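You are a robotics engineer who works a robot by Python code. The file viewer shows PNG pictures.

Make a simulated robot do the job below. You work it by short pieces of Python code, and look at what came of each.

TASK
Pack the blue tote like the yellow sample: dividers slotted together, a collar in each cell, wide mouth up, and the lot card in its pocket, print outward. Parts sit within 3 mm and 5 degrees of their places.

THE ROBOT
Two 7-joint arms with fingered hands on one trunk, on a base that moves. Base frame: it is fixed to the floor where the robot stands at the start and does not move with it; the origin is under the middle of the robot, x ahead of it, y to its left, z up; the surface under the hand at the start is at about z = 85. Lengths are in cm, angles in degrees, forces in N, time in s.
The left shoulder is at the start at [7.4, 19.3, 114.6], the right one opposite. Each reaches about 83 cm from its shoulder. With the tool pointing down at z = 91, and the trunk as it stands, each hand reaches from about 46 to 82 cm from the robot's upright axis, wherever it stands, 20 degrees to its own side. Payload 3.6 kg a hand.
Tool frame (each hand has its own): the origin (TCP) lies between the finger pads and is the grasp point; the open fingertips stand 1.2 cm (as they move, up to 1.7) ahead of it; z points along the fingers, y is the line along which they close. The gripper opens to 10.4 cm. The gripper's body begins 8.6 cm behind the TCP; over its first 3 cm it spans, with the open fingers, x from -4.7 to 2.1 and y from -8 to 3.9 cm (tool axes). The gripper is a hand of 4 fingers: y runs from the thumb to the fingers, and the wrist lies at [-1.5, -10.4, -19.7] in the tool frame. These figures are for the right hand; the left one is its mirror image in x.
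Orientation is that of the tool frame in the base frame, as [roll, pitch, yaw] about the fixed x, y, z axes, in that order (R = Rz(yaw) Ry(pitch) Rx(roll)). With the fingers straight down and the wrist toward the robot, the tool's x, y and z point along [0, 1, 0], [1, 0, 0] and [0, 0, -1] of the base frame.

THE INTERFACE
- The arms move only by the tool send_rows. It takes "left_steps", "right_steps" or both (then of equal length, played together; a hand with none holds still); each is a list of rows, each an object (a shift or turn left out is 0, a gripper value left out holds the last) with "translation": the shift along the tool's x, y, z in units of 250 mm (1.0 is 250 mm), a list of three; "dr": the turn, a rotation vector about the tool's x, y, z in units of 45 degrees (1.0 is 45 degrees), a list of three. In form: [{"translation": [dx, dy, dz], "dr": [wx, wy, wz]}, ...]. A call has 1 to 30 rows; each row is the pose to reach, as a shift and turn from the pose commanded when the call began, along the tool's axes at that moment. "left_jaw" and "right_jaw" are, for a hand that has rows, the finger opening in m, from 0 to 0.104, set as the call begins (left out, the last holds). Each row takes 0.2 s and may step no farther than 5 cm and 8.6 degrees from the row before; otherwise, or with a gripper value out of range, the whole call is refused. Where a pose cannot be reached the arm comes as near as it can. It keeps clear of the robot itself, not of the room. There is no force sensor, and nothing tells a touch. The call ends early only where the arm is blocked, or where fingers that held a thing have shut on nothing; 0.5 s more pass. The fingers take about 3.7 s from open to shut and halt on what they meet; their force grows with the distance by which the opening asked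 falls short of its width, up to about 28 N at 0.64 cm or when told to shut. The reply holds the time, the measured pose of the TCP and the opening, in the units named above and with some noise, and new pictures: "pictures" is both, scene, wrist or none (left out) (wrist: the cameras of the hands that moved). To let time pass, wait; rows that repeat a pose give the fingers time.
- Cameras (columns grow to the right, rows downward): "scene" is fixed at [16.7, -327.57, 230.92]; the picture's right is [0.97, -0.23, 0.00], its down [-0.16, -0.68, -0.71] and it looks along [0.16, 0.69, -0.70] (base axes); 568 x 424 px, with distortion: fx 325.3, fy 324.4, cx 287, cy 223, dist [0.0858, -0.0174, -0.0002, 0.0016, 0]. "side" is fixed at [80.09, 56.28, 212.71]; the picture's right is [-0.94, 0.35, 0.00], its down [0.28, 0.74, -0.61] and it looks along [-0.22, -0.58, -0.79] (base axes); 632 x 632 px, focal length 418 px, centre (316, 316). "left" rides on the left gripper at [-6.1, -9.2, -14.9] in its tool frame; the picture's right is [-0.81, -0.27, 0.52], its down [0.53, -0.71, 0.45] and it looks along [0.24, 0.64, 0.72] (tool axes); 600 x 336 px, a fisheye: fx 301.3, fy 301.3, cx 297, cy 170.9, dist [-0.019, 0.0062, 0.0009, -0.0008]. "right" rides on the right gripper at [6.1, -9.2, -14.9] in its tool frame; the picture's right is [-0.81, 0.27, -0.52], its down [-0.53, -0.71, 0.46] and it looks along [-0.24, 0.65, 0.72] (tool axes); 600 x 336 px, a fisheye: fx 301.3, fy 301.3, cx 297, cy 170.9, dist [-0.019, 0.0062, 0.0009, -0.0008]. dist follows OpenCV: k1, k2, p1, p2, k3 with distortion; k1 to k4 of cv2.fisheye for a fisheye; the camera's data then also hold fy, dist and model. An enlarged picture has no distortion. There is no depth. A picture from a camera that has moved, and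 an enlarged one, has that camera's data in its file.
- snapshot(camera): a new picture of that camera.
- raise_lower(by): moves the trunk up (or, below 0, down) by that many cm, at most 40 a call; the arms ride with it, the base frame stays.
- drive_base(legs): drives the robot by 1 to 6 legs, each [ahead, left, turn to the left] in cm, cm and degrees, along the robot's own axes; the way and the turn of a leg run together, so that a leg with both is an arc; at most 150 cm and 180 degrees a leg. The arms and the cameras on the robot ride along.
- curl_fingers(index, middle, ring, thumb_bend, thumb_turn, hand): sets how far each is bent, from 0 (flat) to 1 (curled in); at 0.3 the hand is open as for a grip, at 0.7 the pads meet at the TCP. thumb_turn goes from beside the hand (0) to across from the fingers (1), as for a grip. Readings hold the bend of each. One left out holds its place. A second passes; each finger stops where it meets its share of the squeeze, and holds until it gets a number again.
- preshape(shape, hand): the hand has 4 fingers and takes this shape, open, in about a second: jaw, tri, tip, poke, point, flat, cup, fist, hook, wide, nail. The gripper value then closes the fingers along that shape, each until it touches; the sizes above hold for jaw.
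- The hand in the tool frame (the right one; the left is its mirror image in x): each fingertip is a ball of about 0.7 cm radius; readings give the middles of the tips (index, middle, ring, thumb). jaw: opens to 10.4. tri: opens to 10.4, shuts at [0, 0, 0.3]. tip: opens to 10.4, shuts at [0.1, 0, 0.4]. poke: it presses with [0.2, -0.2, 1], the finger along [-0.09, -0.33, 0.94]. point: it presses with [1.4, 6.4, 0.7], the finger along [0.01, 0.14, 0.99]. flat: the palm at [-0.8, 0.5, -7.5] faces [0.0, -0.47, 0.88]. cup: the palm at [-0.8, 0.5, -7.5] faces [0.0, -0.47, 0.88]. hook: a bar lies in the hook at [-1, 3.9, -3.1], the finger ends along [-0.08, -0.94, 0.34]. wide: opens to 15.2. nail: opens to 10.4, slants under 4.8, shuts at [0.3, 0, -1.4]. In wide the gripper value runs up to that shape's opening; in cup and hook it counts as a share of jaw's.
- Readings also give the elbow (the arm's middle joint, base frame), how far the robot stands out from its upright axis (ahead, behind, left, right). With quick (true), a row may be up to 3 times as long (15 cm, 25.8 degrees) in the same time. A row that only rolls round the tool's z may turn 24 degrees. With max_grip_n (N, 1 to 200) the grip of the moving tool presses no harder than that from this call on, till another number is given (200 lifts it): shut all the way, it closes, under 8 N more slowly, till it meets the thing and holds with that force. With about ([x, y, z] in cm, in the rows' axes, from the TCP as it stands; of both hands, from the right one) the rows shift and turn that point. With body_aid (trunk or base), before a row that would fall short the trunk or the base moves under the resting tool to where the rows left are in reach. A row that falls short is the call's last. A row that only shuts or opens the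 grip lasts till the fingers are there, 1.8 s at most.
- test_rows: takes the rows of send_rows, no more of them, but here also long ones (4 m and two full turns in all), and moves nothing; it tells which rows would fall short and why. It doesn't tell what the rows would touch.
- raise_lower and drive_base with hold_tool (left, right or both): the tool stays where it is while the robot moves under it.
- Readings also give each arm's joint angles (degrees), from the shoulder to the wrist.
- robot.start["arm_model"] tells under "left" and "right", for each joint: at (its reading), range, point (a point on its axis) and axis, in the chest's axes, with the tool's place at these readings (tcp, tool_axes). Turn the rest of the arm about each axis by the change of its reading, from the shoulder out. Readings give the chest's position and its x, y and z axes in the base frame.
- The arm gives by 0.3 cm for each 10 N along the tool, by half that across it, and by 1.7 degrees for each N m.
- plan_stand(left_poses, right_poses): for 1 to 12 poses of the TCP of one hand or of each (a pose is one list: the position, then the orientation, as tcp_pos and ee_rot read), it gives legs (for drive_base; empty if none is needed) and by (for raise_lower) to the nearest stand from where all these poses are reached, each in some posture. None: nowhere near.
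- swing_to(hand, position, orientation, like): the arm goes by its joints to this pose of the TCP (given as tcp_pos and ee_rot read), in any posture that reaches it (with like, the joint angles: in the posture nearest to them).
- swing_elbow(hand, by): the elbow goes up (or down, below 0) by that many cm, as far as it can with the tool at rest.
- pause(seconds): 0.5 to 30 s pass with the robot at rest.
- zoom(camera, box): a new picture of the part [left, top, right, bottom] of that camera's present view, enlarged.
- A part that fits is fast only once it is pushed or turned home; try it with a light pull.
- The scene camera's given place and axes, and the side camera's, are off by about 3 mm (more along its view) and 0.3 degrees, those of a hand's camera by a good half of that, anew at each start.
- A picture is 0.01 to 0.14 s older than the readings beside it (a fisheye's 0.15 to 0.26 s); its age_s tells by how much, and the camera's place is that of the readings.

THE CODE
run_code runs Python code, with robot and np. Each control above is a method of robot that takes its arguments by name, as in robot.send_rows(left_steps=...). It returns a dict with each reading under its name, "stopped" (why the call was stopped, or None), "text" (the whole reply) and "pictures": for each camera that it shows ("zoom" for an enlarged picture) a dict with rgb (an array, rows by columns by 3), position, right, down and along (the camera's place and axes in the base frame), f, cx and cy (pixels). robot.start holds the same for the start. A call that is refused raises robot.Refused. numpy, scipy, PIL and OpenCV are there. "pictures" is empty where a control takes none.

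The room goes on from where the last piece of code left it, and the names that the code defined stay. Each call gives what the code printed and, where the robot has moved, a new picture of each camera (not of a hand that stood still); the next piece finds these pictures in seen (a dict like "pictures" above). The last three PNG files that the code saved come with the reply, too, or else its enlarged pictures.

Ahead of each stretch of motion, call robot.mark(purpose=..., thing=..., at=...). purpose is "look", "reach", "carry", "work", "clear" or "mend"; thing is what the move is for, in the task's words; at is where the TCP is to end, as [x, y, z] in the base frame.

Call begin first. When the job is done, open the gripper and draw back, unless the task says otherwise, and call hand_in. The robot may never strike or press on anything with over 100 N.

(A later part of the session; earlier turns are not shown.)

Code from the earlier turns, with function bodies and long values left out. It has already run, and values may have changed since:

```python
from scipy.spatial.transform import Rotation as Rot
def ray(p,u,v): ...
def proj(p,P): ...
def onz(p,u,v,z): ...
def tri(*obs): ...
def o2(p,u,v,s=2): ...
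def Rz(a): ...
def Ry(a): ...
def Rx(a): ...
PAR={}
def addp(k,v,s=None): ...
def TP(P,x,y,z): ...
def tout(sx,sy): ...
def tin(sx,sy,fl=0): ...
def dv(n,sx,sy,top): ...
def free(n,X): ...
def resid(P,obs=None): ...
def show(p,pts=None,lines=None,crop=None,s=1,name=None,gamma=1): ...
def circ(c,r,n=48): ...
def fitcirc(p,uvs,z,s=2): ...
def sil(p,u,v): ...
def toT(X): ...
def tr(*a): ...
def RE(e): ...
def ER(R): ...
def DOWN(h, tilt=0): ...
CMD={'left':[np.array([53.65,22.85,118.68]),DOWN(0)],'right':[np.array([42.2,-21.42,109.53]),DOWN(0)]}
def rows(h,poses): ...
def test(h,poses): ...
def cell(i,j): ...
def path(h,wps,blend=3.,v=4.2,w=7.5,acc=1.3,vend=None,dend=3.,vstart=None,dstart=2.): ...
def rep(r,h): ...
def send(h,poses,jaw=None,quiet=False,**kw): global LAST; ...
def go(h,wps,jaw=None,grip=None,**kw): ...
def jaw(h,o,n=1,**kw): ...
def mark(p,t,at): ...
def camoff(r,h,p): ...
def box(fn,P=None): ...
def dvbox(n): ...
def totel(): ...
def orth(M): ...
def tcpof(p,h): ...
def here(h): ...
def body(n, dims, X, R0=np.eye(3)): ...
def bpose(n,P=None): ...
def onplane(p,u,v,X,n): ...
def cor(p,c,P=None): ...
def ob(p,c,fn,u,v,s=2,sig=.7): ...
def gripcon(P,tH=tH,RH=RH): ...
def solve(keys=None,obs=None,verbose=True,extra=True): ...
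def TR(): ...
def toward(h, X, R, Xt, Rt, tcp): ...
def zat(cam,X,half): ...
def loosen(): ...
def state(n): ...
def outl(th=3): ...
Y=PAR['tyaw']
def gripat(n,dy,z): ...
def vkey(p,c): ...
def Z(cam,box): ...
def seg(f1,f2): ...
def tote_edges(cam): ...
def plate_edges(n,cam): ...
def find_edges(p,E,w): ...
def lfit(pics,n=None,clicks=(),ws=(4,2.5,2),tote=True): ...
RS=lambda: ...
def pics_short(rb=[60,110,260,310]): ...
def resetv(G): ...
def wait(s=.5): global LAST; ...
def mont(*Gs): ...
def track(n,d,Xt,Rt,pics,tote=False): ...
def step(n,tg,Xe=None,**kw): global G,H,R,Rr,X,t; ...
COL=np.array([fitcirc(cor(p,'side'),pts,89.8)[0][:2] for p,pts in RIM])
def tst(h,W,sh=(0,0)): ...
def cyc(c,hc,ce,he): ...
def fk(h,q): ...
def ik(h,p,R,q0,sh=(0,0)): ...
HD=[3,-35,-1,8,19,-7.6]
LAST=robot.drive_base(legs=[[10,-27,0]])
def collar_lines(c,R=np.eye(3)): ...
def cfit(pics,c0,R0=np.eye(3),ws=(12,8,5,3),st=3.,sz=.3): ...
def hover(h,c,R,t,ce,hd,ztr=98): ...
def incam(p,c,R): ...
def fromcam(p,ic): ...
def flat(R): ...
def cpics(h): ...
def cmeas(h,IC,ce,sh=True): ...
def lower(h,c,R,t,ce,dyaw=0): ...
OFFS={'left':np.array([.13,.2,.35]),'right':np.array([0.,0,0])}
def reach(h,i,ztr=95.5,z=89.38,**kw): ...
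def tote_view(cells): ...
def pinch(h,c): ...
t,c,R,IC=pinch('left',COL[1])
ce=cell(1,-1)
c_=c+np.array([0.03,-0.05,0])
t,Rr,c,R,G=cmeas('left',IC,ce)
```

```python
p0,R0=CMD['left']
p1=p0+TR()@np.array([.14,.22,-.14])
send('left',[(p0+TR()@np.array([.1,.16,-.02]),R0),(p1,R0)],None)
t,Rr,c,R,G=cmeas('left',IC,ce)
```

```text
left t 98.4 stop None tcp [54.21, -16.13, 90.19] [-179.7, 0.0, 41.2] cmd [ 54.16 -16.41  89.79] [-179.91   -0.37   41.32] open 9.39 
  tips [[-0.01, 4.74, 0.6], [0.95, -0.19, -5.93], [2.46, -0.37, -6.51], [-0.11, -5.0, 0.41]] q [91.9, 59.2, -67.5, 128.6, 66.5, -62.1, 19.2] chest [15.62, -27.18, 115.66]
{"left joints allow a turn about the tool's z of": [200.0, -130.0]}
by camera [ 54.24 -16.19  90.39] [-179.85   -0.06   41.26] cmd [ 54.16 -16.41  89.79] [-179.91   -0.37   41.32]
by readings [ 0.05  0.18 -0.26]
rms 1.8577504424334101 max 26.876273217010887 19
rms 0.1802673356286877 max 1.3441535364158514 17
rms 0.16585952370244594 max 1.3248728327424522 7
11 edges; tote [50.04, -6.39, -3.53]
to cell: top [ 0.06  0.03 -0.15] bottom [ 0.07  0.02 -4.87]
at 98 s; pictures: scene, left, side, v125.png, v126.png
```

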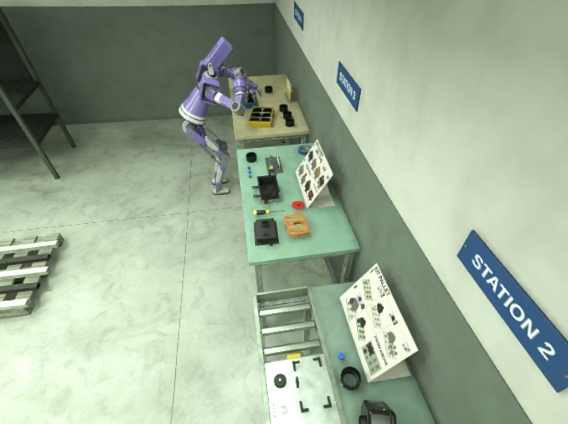

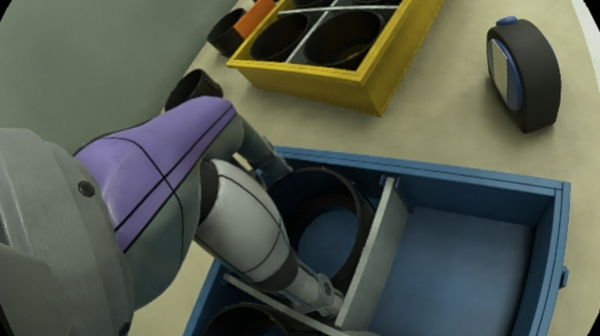

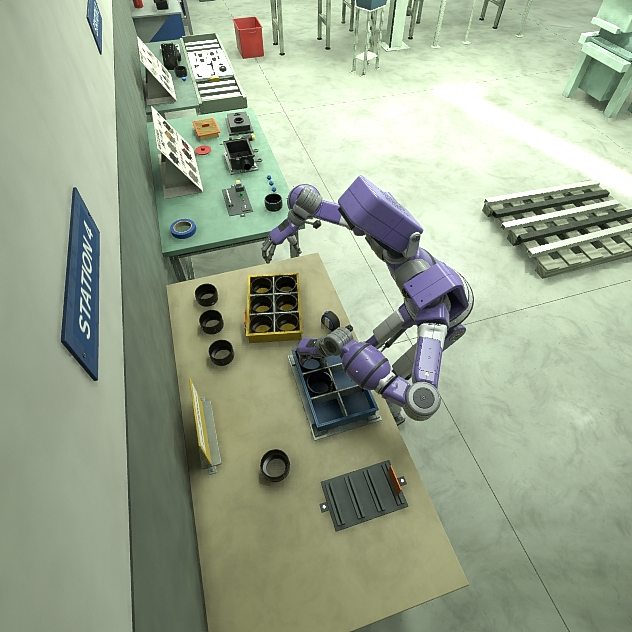

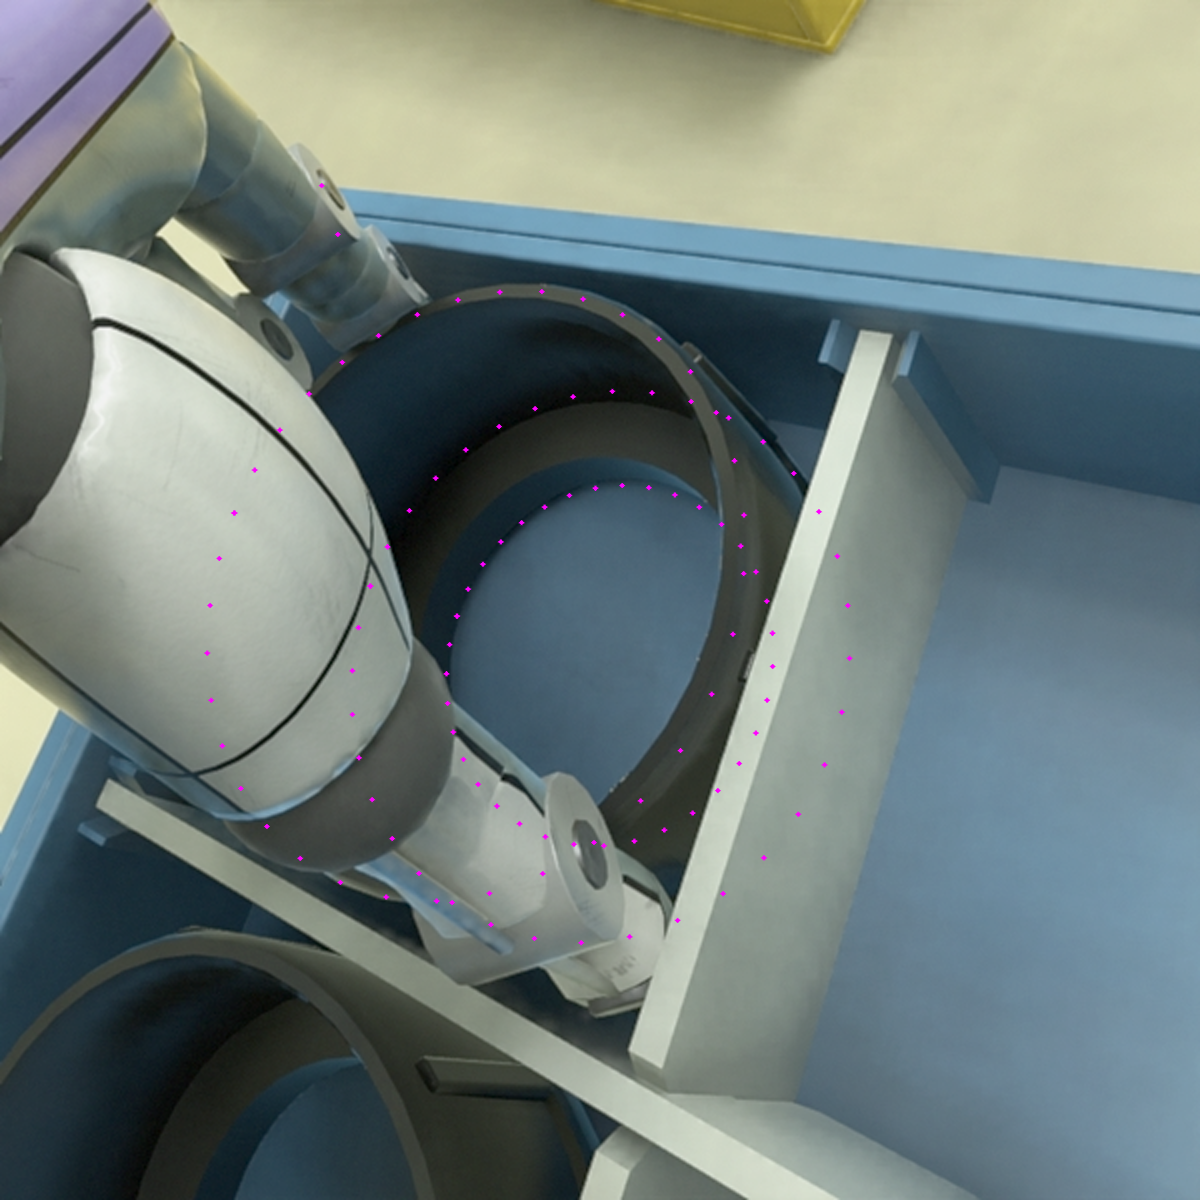

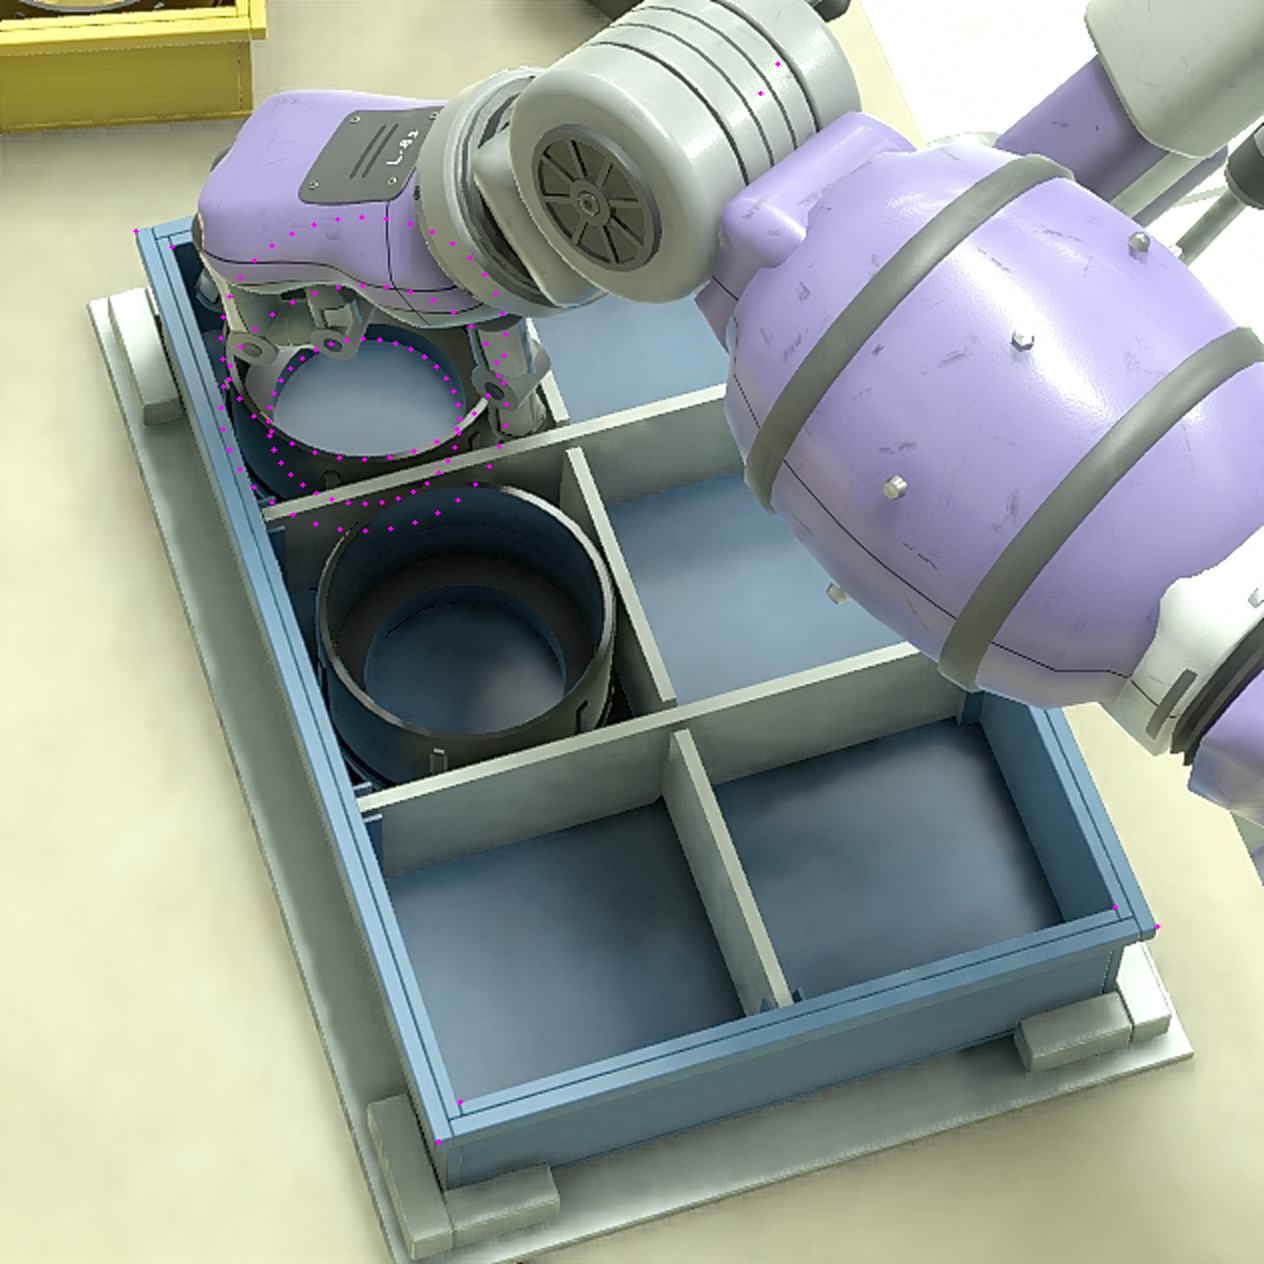

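```python
mark('clear','collar',CMD['left'][0]+[0,0,5])
r=jaw('left',9.2,n=2)
tp=np.array(r['left_fingertips']);print(tp[0,1]-tp[3,1])
```

```text
left t 99.0 stop None tcp [54.2, -16.16, 90.21] [-179.8, 0.0, 41.2] cmd [ 54.16 -16.41  89.79] [-179.91   -0.37   41.32] open 9.39 
  tips [[-0.01, 4.74, 0.6], [0.95, -0.19, -5.93], [2.46, -0.37, -6.51], [-0.11, -5.0, 0.41]] q [91.9, 59.2, -67.5, 128.6, 66.5, -62.1, 19.3] chest [15.62, -27.19, 115.66]
{"left joints allow a turn about the tool's z of": [200.0, -130.0]}
9.74
at 99 s; pictures: scene, side
```

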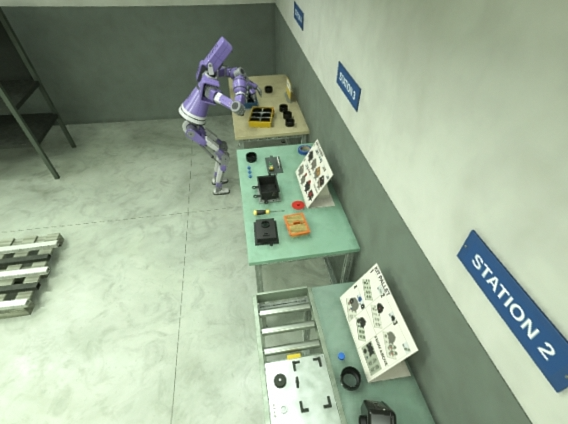

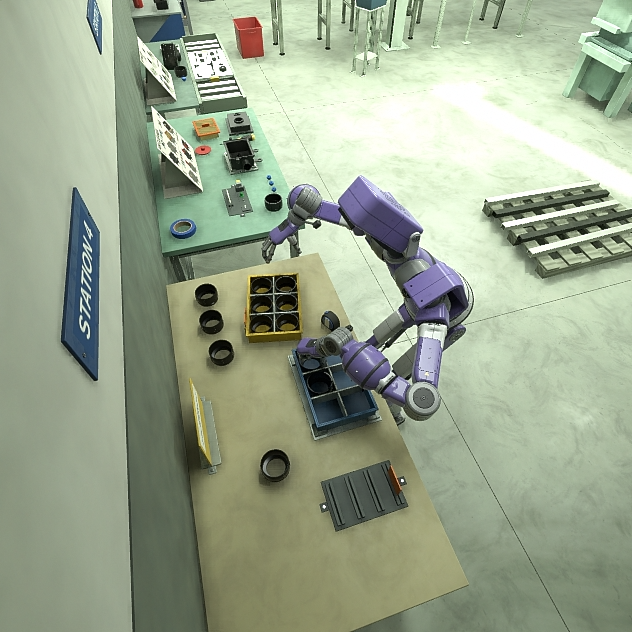

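```python
r=jaw('left',9.7,n=2)
tp=np.array(r['left_fingertips']);print(tp[0,1]-tp[3,1])
t,Rr,c,R,G=cmeas('left',IC,ce)
```

```text
left t 99.6 stop None tcp [54.17, -16.15, 90.27] [-179.7, 0.0, 41.2] cmd [ 54.16 -16.41  89.79] [-179.91   -0.37   41.32] open 9.58 
  tips [[-0.08, 4.8, 0.48], [0.95, -0.19, -5.93], [2.46, -0.37, -6.51], [-0.14, -5.34, 0.4]] q [91.8, 59.1, -67.6, 128.5, 66.3, -62.0, 19.3] chest [15.62, -27.19, 115.66]
{"left joints allow a turn about the tool's z of": [200.0, -130.0]}
10.14
by camera [ 54.15 -16.27  90.33] [-179.68    0.02   41.15] cmd [ 54.16 -16.41  89.79] [-179.91   -0.37   41.32]
by readings [-0.04  0.09 -0.33]
rms 0.7407388408841158 max 4.163133520247355 17
rms 0.16985559358831118 max 1.4030850836957078 10
rms 0.16488202676544172 max 0.9620937463886371 5
14 edges; tote [50.04, -6.4, -3.54]
to cell: top [ 0.04  0.2  -0.36] bottom [ 0.05  0.21 -5.08]
at 100 s; pictures: scene, side, v127.png, v128.png
```

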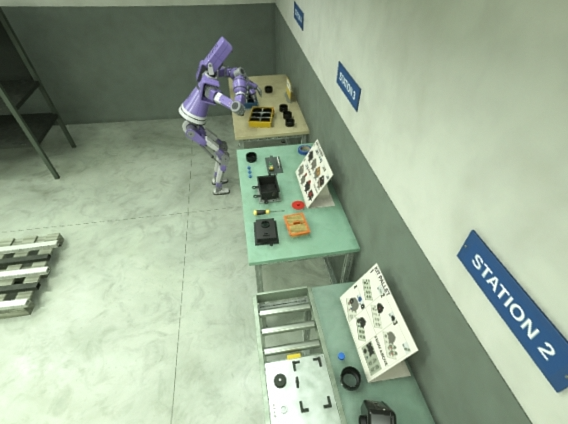

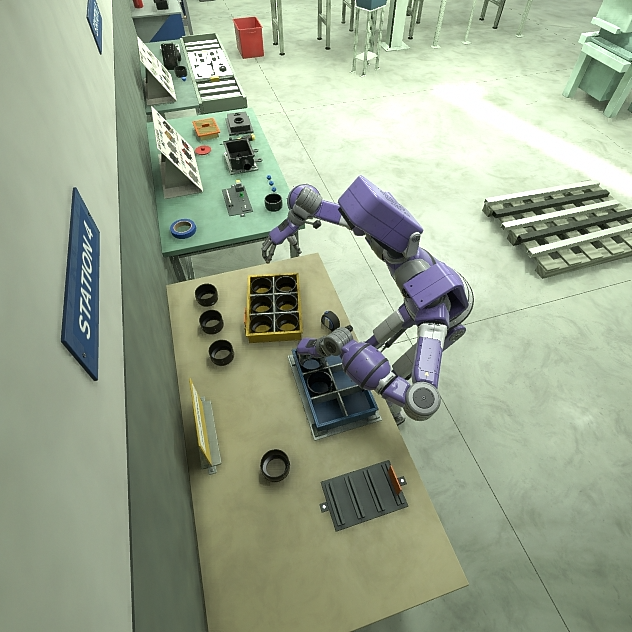

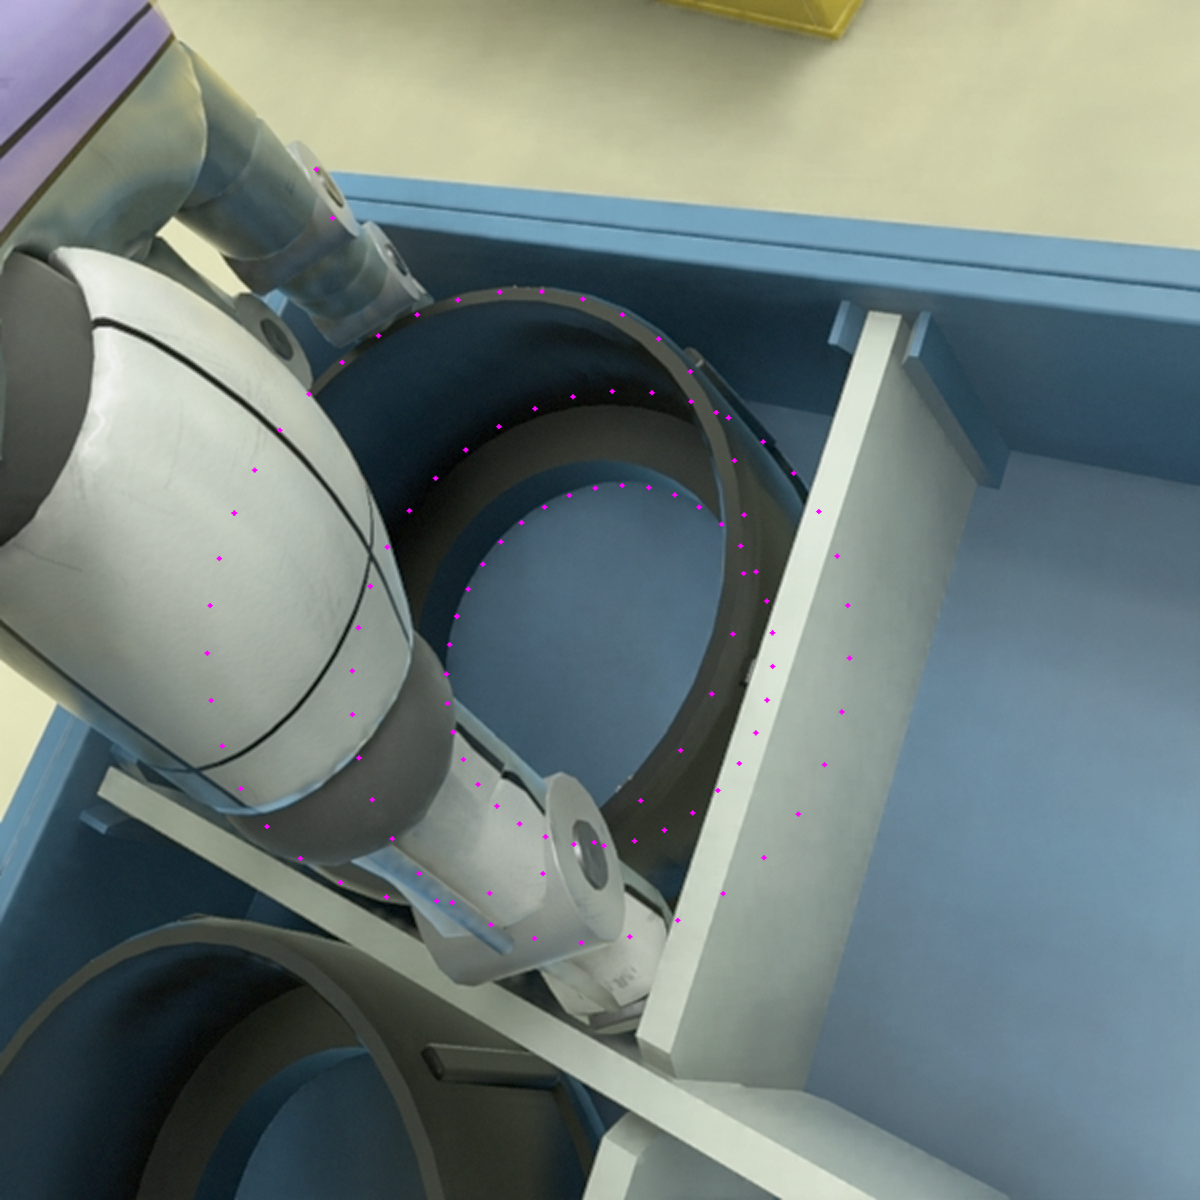

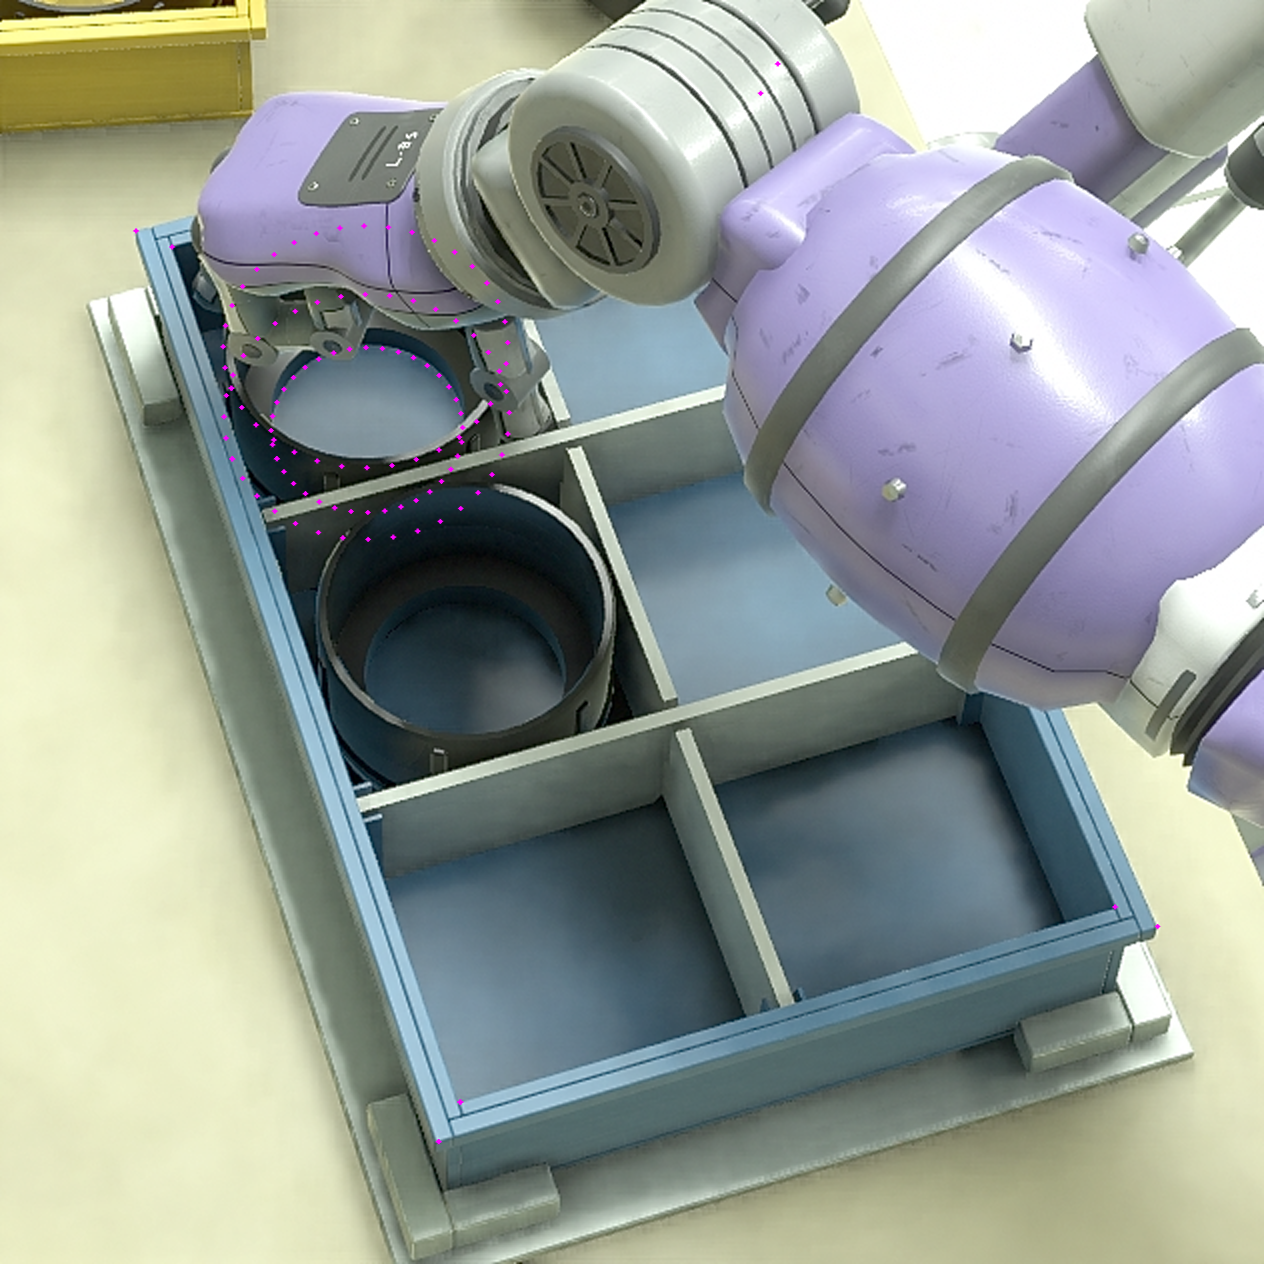

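```python
def liftout(h):
    p0,R0=CMD[h]
    return send(h,[(p0+[0,0,z],R0) for z in (.15,.45,.85,1.3,1.7)],None)
liftout('left')
p=tote_view([(1,-1),(1,0)])
R_=DOWN(HD[0]);g=np.array([*COL[0],89.38])
print(tst('left',[([*CMD['left'][0][:2],95.5],CMD['left'][1]),([*g[:2],95.5],R_),(g,R_),([*g[:2],98],R_),([*cell(-1,1),98],DOWN(Y-45)),([*cell(-1,1),90],DOWN(Y-45))]))
print(OFFS,Y,PAR)
```

```text
: np.float64(0.11758726463121505), 'V28_r2': np.float64(0.04983331774851531), 'A10p0': np.float64(49.80219026048092), 'A10w0': np.float64(0.6413214015007522), 'A10p1': np.float64(-11.183728831434657), 'A10w1': np.float64(-0.5055638928795954), 'A10p2': np.float64(86.02100124344824), 'A10w2': np.float64(0.2495080657322526), 'V29_t0': np.float64(0.007160954120974276), 'V29_r0': np.float64(0.032763770463499764), 'V29_t1': np.float64(-0.041077753701526595), 'V29_r1': np.float64(0.14618753677703014), 'V29_t2': np.float64(0.2821794600103219), 'V29_r2': np.float64(0.21584858046024905), 'V30_t0': np.float64(0.01640838526710487), 'V30_r0': np.float64(-0.19449903250642672), 'V30_t1': np.float64(-0.10618167829604838), 'V30_r1': np.float64(0.06880526501581678), 'V30_t2': np.float64(0.026723968925205368), 'V30_r2': np.float64(-0.025700132903479424), 'V31_t0': 0.0, 'V31_r0': 0.0, 'V31_t1': 0.0, 'V31_r1': 0.0, 'V31_t2': 0.0, 'V31_r2': 0.0, 'A11p0': np.float64(49.94181941066949), 'A11w0': np.float64(1.0707743049592564), 'A11p1': np.float64(-11.181122291943979), 'A11w1': np.float64(-0.08224637868950946), 'A11p2': np.float64(85.82121228410512), 'A11w2': np.float64(0.5979378866651209), 'V32_t0': np.float64(0.07057878320802663), 'V32_r0': np.float64(-0.06158881662777317), 'V32_t1': np.float64(-0.021698179290975176), 'V32_r1': np.float64(-0.0646871925661663), 'V32_t2': np.float64(0.07061732031944096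), 'V32_r2': np.float64(-0.09010445288842678), 'L11p0': np.float64(49.89848102603148), 'L11w0': np.float64(-0.02099275794553368), 'L11p1': np.float64(-6.731998548805853), 'L11w1': np.float64(0.9501307218236479), 'L11p2': np.float64(85.86957149359301), 'L11w2': np.float64(-0.3937364555274159), 'B1p0': np.float64(50.52606972192142), 'B1w0': np.float64(0.33322169925734274), 'B1p1': np.float64(-1.982957525375235), 'B1w1': np.float64(1.4374242257176497), 'B1p2': np.float64(91.94304890237909), 'B1w2': np.float64(1.4776708996096446), 'V33_t0': np.float64(-0.047481953022795356), 'V33_r0': np.float64(0.24323757950146582), 'V33_t1': np.float64(0.1299594260931309), 'V33_r1': np.float64(0.19710013225991307), 'V33_t2': np.float64(0.03398018663677215), 'V33_r2': np.float64(-0.1670751378856151), 'V34_t0': np.float64(0.05651330240779736), 'V34_r0': np.float64(-0.00017165130771414072), 'V34_t1': np.float64(0.033994142403121035), 'V34_r1': np.float64(-0.0539958244761139), 'V34_t2': np.float64(0.08241690463996773), 'V34_r2': np.float64(0.011226965842856582), 'B2p0': np.float64(50.402910552442016), 'B2w0': np.float64(0.5007095150947172), 'B2p1': np.float64(-1.7259664530636376), 'B2w1': np.float64(-0.16717330736839767), 'B2p2': np.float64(90.97803500058355), 'B2w2': np.float64(1.3345642996194567), 'V35_t0': np.float64(0.22159749603647663), 'V35_r0': np.float64(-0.08817940434667232), 'V35_t1': np.float64(0.042171294438710066), 'V35_r1': np.float64(-0.32962638615304257), 'V35_t2': np.float64(0.08215113845617456), 'V35_r2': np.float64(0.0908437424818497), 'V36_t0': np.float64(-0.007094611906313789), 'V36_r0': np.float64(-0.07130399820475139), 'V36_t1': np.float64(-0.09346316280678103), 'V36_r1': np.float64(0.09038822352536569), 'V36_t2': np.float64(0.005413610866204163), 'V36_r2': np.float64(-0.22607630814215635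), 'B3p0': np.float64(50.37396453582854), 'B3w0': np.float64(0.21840212874833023), 'B3p1': np.float64(-1.68482613912493), 'B3w1': np.float64(0.24435379507921465), 'B3p2': np.float64(89.64797415424239), 'B3w2': np.float64(-0.12134338181053163), 'V37_t0': np.float64(0.02496231894115001), 'V37_r0': np.float64(0.14937005204026907), 'V37_t1': np.float64(0.0943657489556807), 'V37_r1': np.float64(0.03242690279644017), 'V37_t2': np.float64(0.06644740467352246), 'V37_r2': np.float64(0.07247230320308862), 'V38_t0': np.float64(0.05907858366032866), 'V38_r0': np.float64(-0.028946324809925487), 'V38_t1': np.float64(-0.036461906355482146), 'V38_r1': np.float64(-0.03671667478993216), 'V38_t2': np.float64(0.08493011925209061), 'V38_r2': np.float64(-0.17115074335936847), 'B4p0': np.float64(50.38804767592789), 'B4w0': np.float64(-0.2863580992846156), 'B4p1': np.float64(-1.7083697966295905), 'B4w1': np.float64(-0.15251057121297407), 'B4p2': np.float64(85.97329620138913), 'B4w2': np.float64(-0.0699456758961888), 'V39_t0': np.float64(-0.0063489444101468145), 'V39_r0': np.float64(0.04769308865733944), 'V39_t1': np.float64(-0.08971015599014243), 'V39_r1': np.float64(-0.0011812898414874998), 'V39_t2': np.float64(0.003728025596560398), 'V39_r2': np.float64(-0.0554705768598963), 'V40_t0': np.float64(0.0764223373104785), 'V40_r0': np.float64(-0.03301406798492927), 'V40_t1': np.float64(-0.04403837854214377), 'V40_r1': np.float64(-0.07013618115553072), 'V40_t2': np.float64(0.09446998726749867), 'V40_r2': np.float64(-0.17495217250363537), 'V41_t0': 0.0, 'V41_r0': 0.0, 'V41_t1': 0.0, 'V41_r1': 0.0, 'V41_t2': 0.0, 'V41_r2': 0.0, 'V42_t0': 0.0, 'V42_r0': 0.0, 'V42_t1': 0.0, 'V42_r1': 0.0, 'V42_t2': 0.0, 'V42_r2': 0.0, 'V43_t0': 0.0, 'V43_r0': 0.0, 'V43_t1': 0.0, 'V43_r1': 0.0, 'V43_t2': 0.0, 'V43_r2': 0.0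, 'V44_t0': 0.0, 'V44_r0': 0.0, 'V44_t1': 0.0, 'V44_r1': 0.0, 'V44_t2': 0.0, 'V44_r2': 0.0, 'V45_t0': np.float64(0.1590825951006434), 'V45_r0': np.float64(0.05831155592228194), 'V45_t1': np.float64(0.06567415108648877), 'V45_r1': np.float64(0.20772179292622495), 'V45_t2': np.float64(0.04399813573210242), 'V45_r2': np.float64(-0.04094057843784079), 'V46_t0': np.float64(-0.08181080799816012), 'V46_r0': np.float64(-0.22884924550687705), 'V46_t1': np.float64(-0.029880401325758185), 'V46_r1': np.float64(0.4439206753788552), 'V46_t2': np.float64(0.06652356650725934), 'V46_r2': np.float64(0.0006088952086758959), 'V47_t0': 0.0, 'V47_r0': 0.0, 'V47_t1': 0.0, 'V47_r1': 0.0, 'V47_t2': 0.0, 'V47_r2': 0.0, 'V48_t0': np.float64(-0.06292146902622114), 'V48_r0': np.float64(0.0032602412178240024), 'V48_t1': np.float64(-0.06912271429951594), 'V48_r1': np.float64(0.2253365844383251), 'V48_t2': np.float64(0.08157754690120432), 'V48_r2': np.float64(-0.039391078917648675), 'V49_t0': np.float64(0.0984363579037917), 'V49_r0': np.float64(0.07697538429051937), 'V49_t1': np.float64(0.05370315795736671), 'V49_r1': np.float64(0.0898028608925904), 'V49_t2': np.float64(0.03149556182434244), 'V49_r2': np.float64(0.020373633824179962), 'V50_t0': np.float64(0.10785228121011485), 'V50_r0': np.float64(0.05215157166924193), 'V50_t1': np.float64(0.0599424641012679), 'V50_r1': np.float64(0.11139434972675064), 'V50_t2': np.float64(0.032949340579047984), 'V50_r2': np.float64(0.013999653183197028), 'V51_t0': np.float64(0.020771812464524295), 'V51_r0': np.float64(0.0898501740561065), 'V51_t1': np.float64(-0.0009565098894349089), 'V51_r1': np.float64(0.15899422096752147), 'V51_t2': np.float64(0.038673637576941276), 'V51_r2': np.float64(-0.06426763668223638), 'V52_t0': 0.0, 'V52_r0': 0.0, 'V52_t1': 0.0, 'V52_r1': 0.0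, 'V52_t2': 0.0, 'V52_r2': 0.0, 'V53_t0': 0.0, 'V53_r0': 0.0, 'V53_t1': 0.0, 'V53_r1': 0.0, 'V53_t2': 0.0, 'V53_r2': 0.0, 'V54_t0': np.float64(0.0013442181490924817), 'V54_r0': np.float64(-0.011149596354620785), 'V54_t1': np.float64(0.16404418021186695), 'V54_r1': np.float64(0.21070577563725992), 'V54_t2': np.float64(0.0808476892190742), 'V54_r2': np.float64(-0.02176097552884143), 'V55_t0': np.float64(-0.005590143299661658), 'V55_r0': np.float64(0.17936404423984445), 'V55_t1': np.float64(0.05133393199165434), 'V55_r1': np.float64(0.08161357223022413), 'V55_t2': np.float64(0.015647017546065352), 'V55_r2': np.float64(-0.03254209562592279), 'V56_t0': np.float64(-0.019007215139441997), 'V56_r0': np.float64(0.14871496323690309), 'V56_t1': np.float64(-0.13248728327424522), 'V56_r1': np.float64(0.004092259367194845), 'V56_t2': np.float64(-0.048167870003112664), 'V56_r2': np.float64(-0.08210936701387081), 'V57_t0': np.float64(-0.05299265878994678), 'V57_r0': np.float64(-0.026870640036442232), 'V57_t1': np.float64(0.09620937463886371), 'V57_r1': np.float64(-0.09877097758287581), 'V57_t2': np.float64(0.04341512384627527), 'V57_r2': np.float64(0.0009872790157789335)}
at 101 s; pictures: scene, left, side, v129.png
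```

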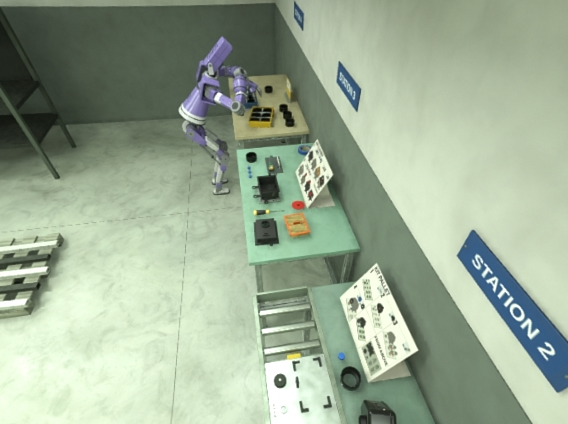

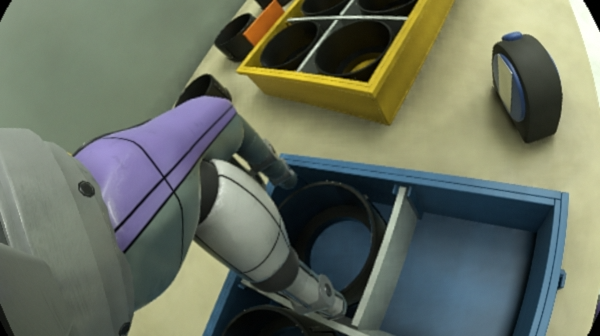

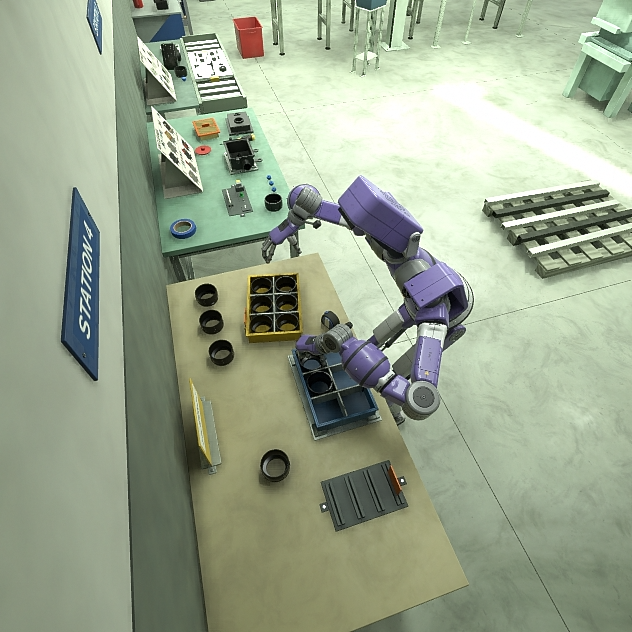

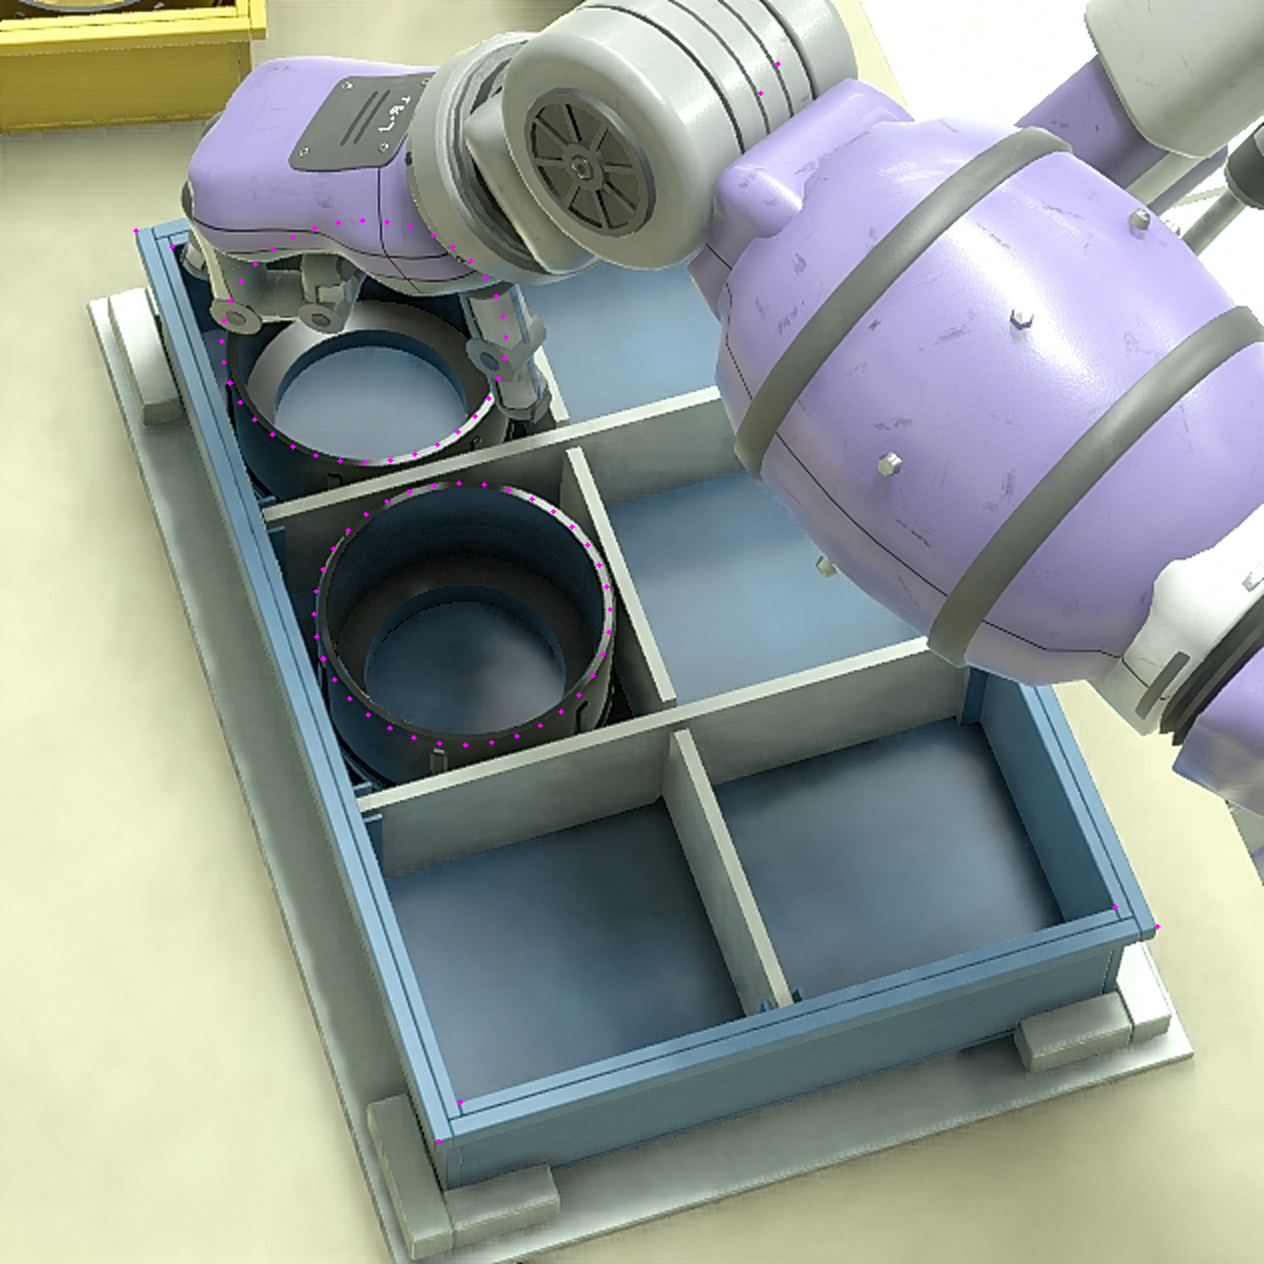

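```python
R_=DOWN(HD[0]);g=np.array([*COL[0],89.38])
print(tst('left',[([*CMD['left'][0][:2],95.5],CMD['left'][1]),([*g[:2],95.5],R_),(g,R_),([*g[:2],98],R_),([*cell(-1,1),98],DOWN(Y-45)),([*cell(-1,1),90],DOWN(Y-45))]))
print(OFFS,Y)
t,Rr,c=reach('left',0)
p=tote_view([(1,-1),(1,0)])
```

```text
every row is in reach
{'left': array([0.13, 0.2 , 0.35]), 'right': array([0., 0., 0.])} -3.6770094020675073
left t 105.2 stop None tcp [76.48, 13.03, 89.43] [-179.8, 0.0, 93.0] cmd [76.53 12.96 89.03] [-180.    0.   93.] open 10.19 
  tips [[0.0, 5.66, 0.35], [0.88, -0.4, -4.67], [2.51, -0.73, -5.53], [-0.02, -6.03, 0.23]] q [98.9, 53.4, -64.1, 65.4, 66.7, -57.0, 14.1] chest [15.63, -27.19, 115.67]
{"left joints allow a turn about the tool's z of": [40.0, -90.0]}
by camera [76.53 13.02 89.51] [-179.77   -0.06   93.01] cmd [76.53 12.96 89.03] [-180.    0.   93.]
collar [76.45 13.02 89.52] tilt [-0.  0.] n [25, 14, 40] med 0.26
in hand [ 0.01 -0.08 -0.01]
rms 0.17034030081844603 max 0.4337086687905563 10
rms 0.17065840351072664 max 0.462026449813731 5
7 edges; tote [50.02, -6.41, -3.63]
at 105 s; pictures: scene, left, side, v130.png, v131.png
```

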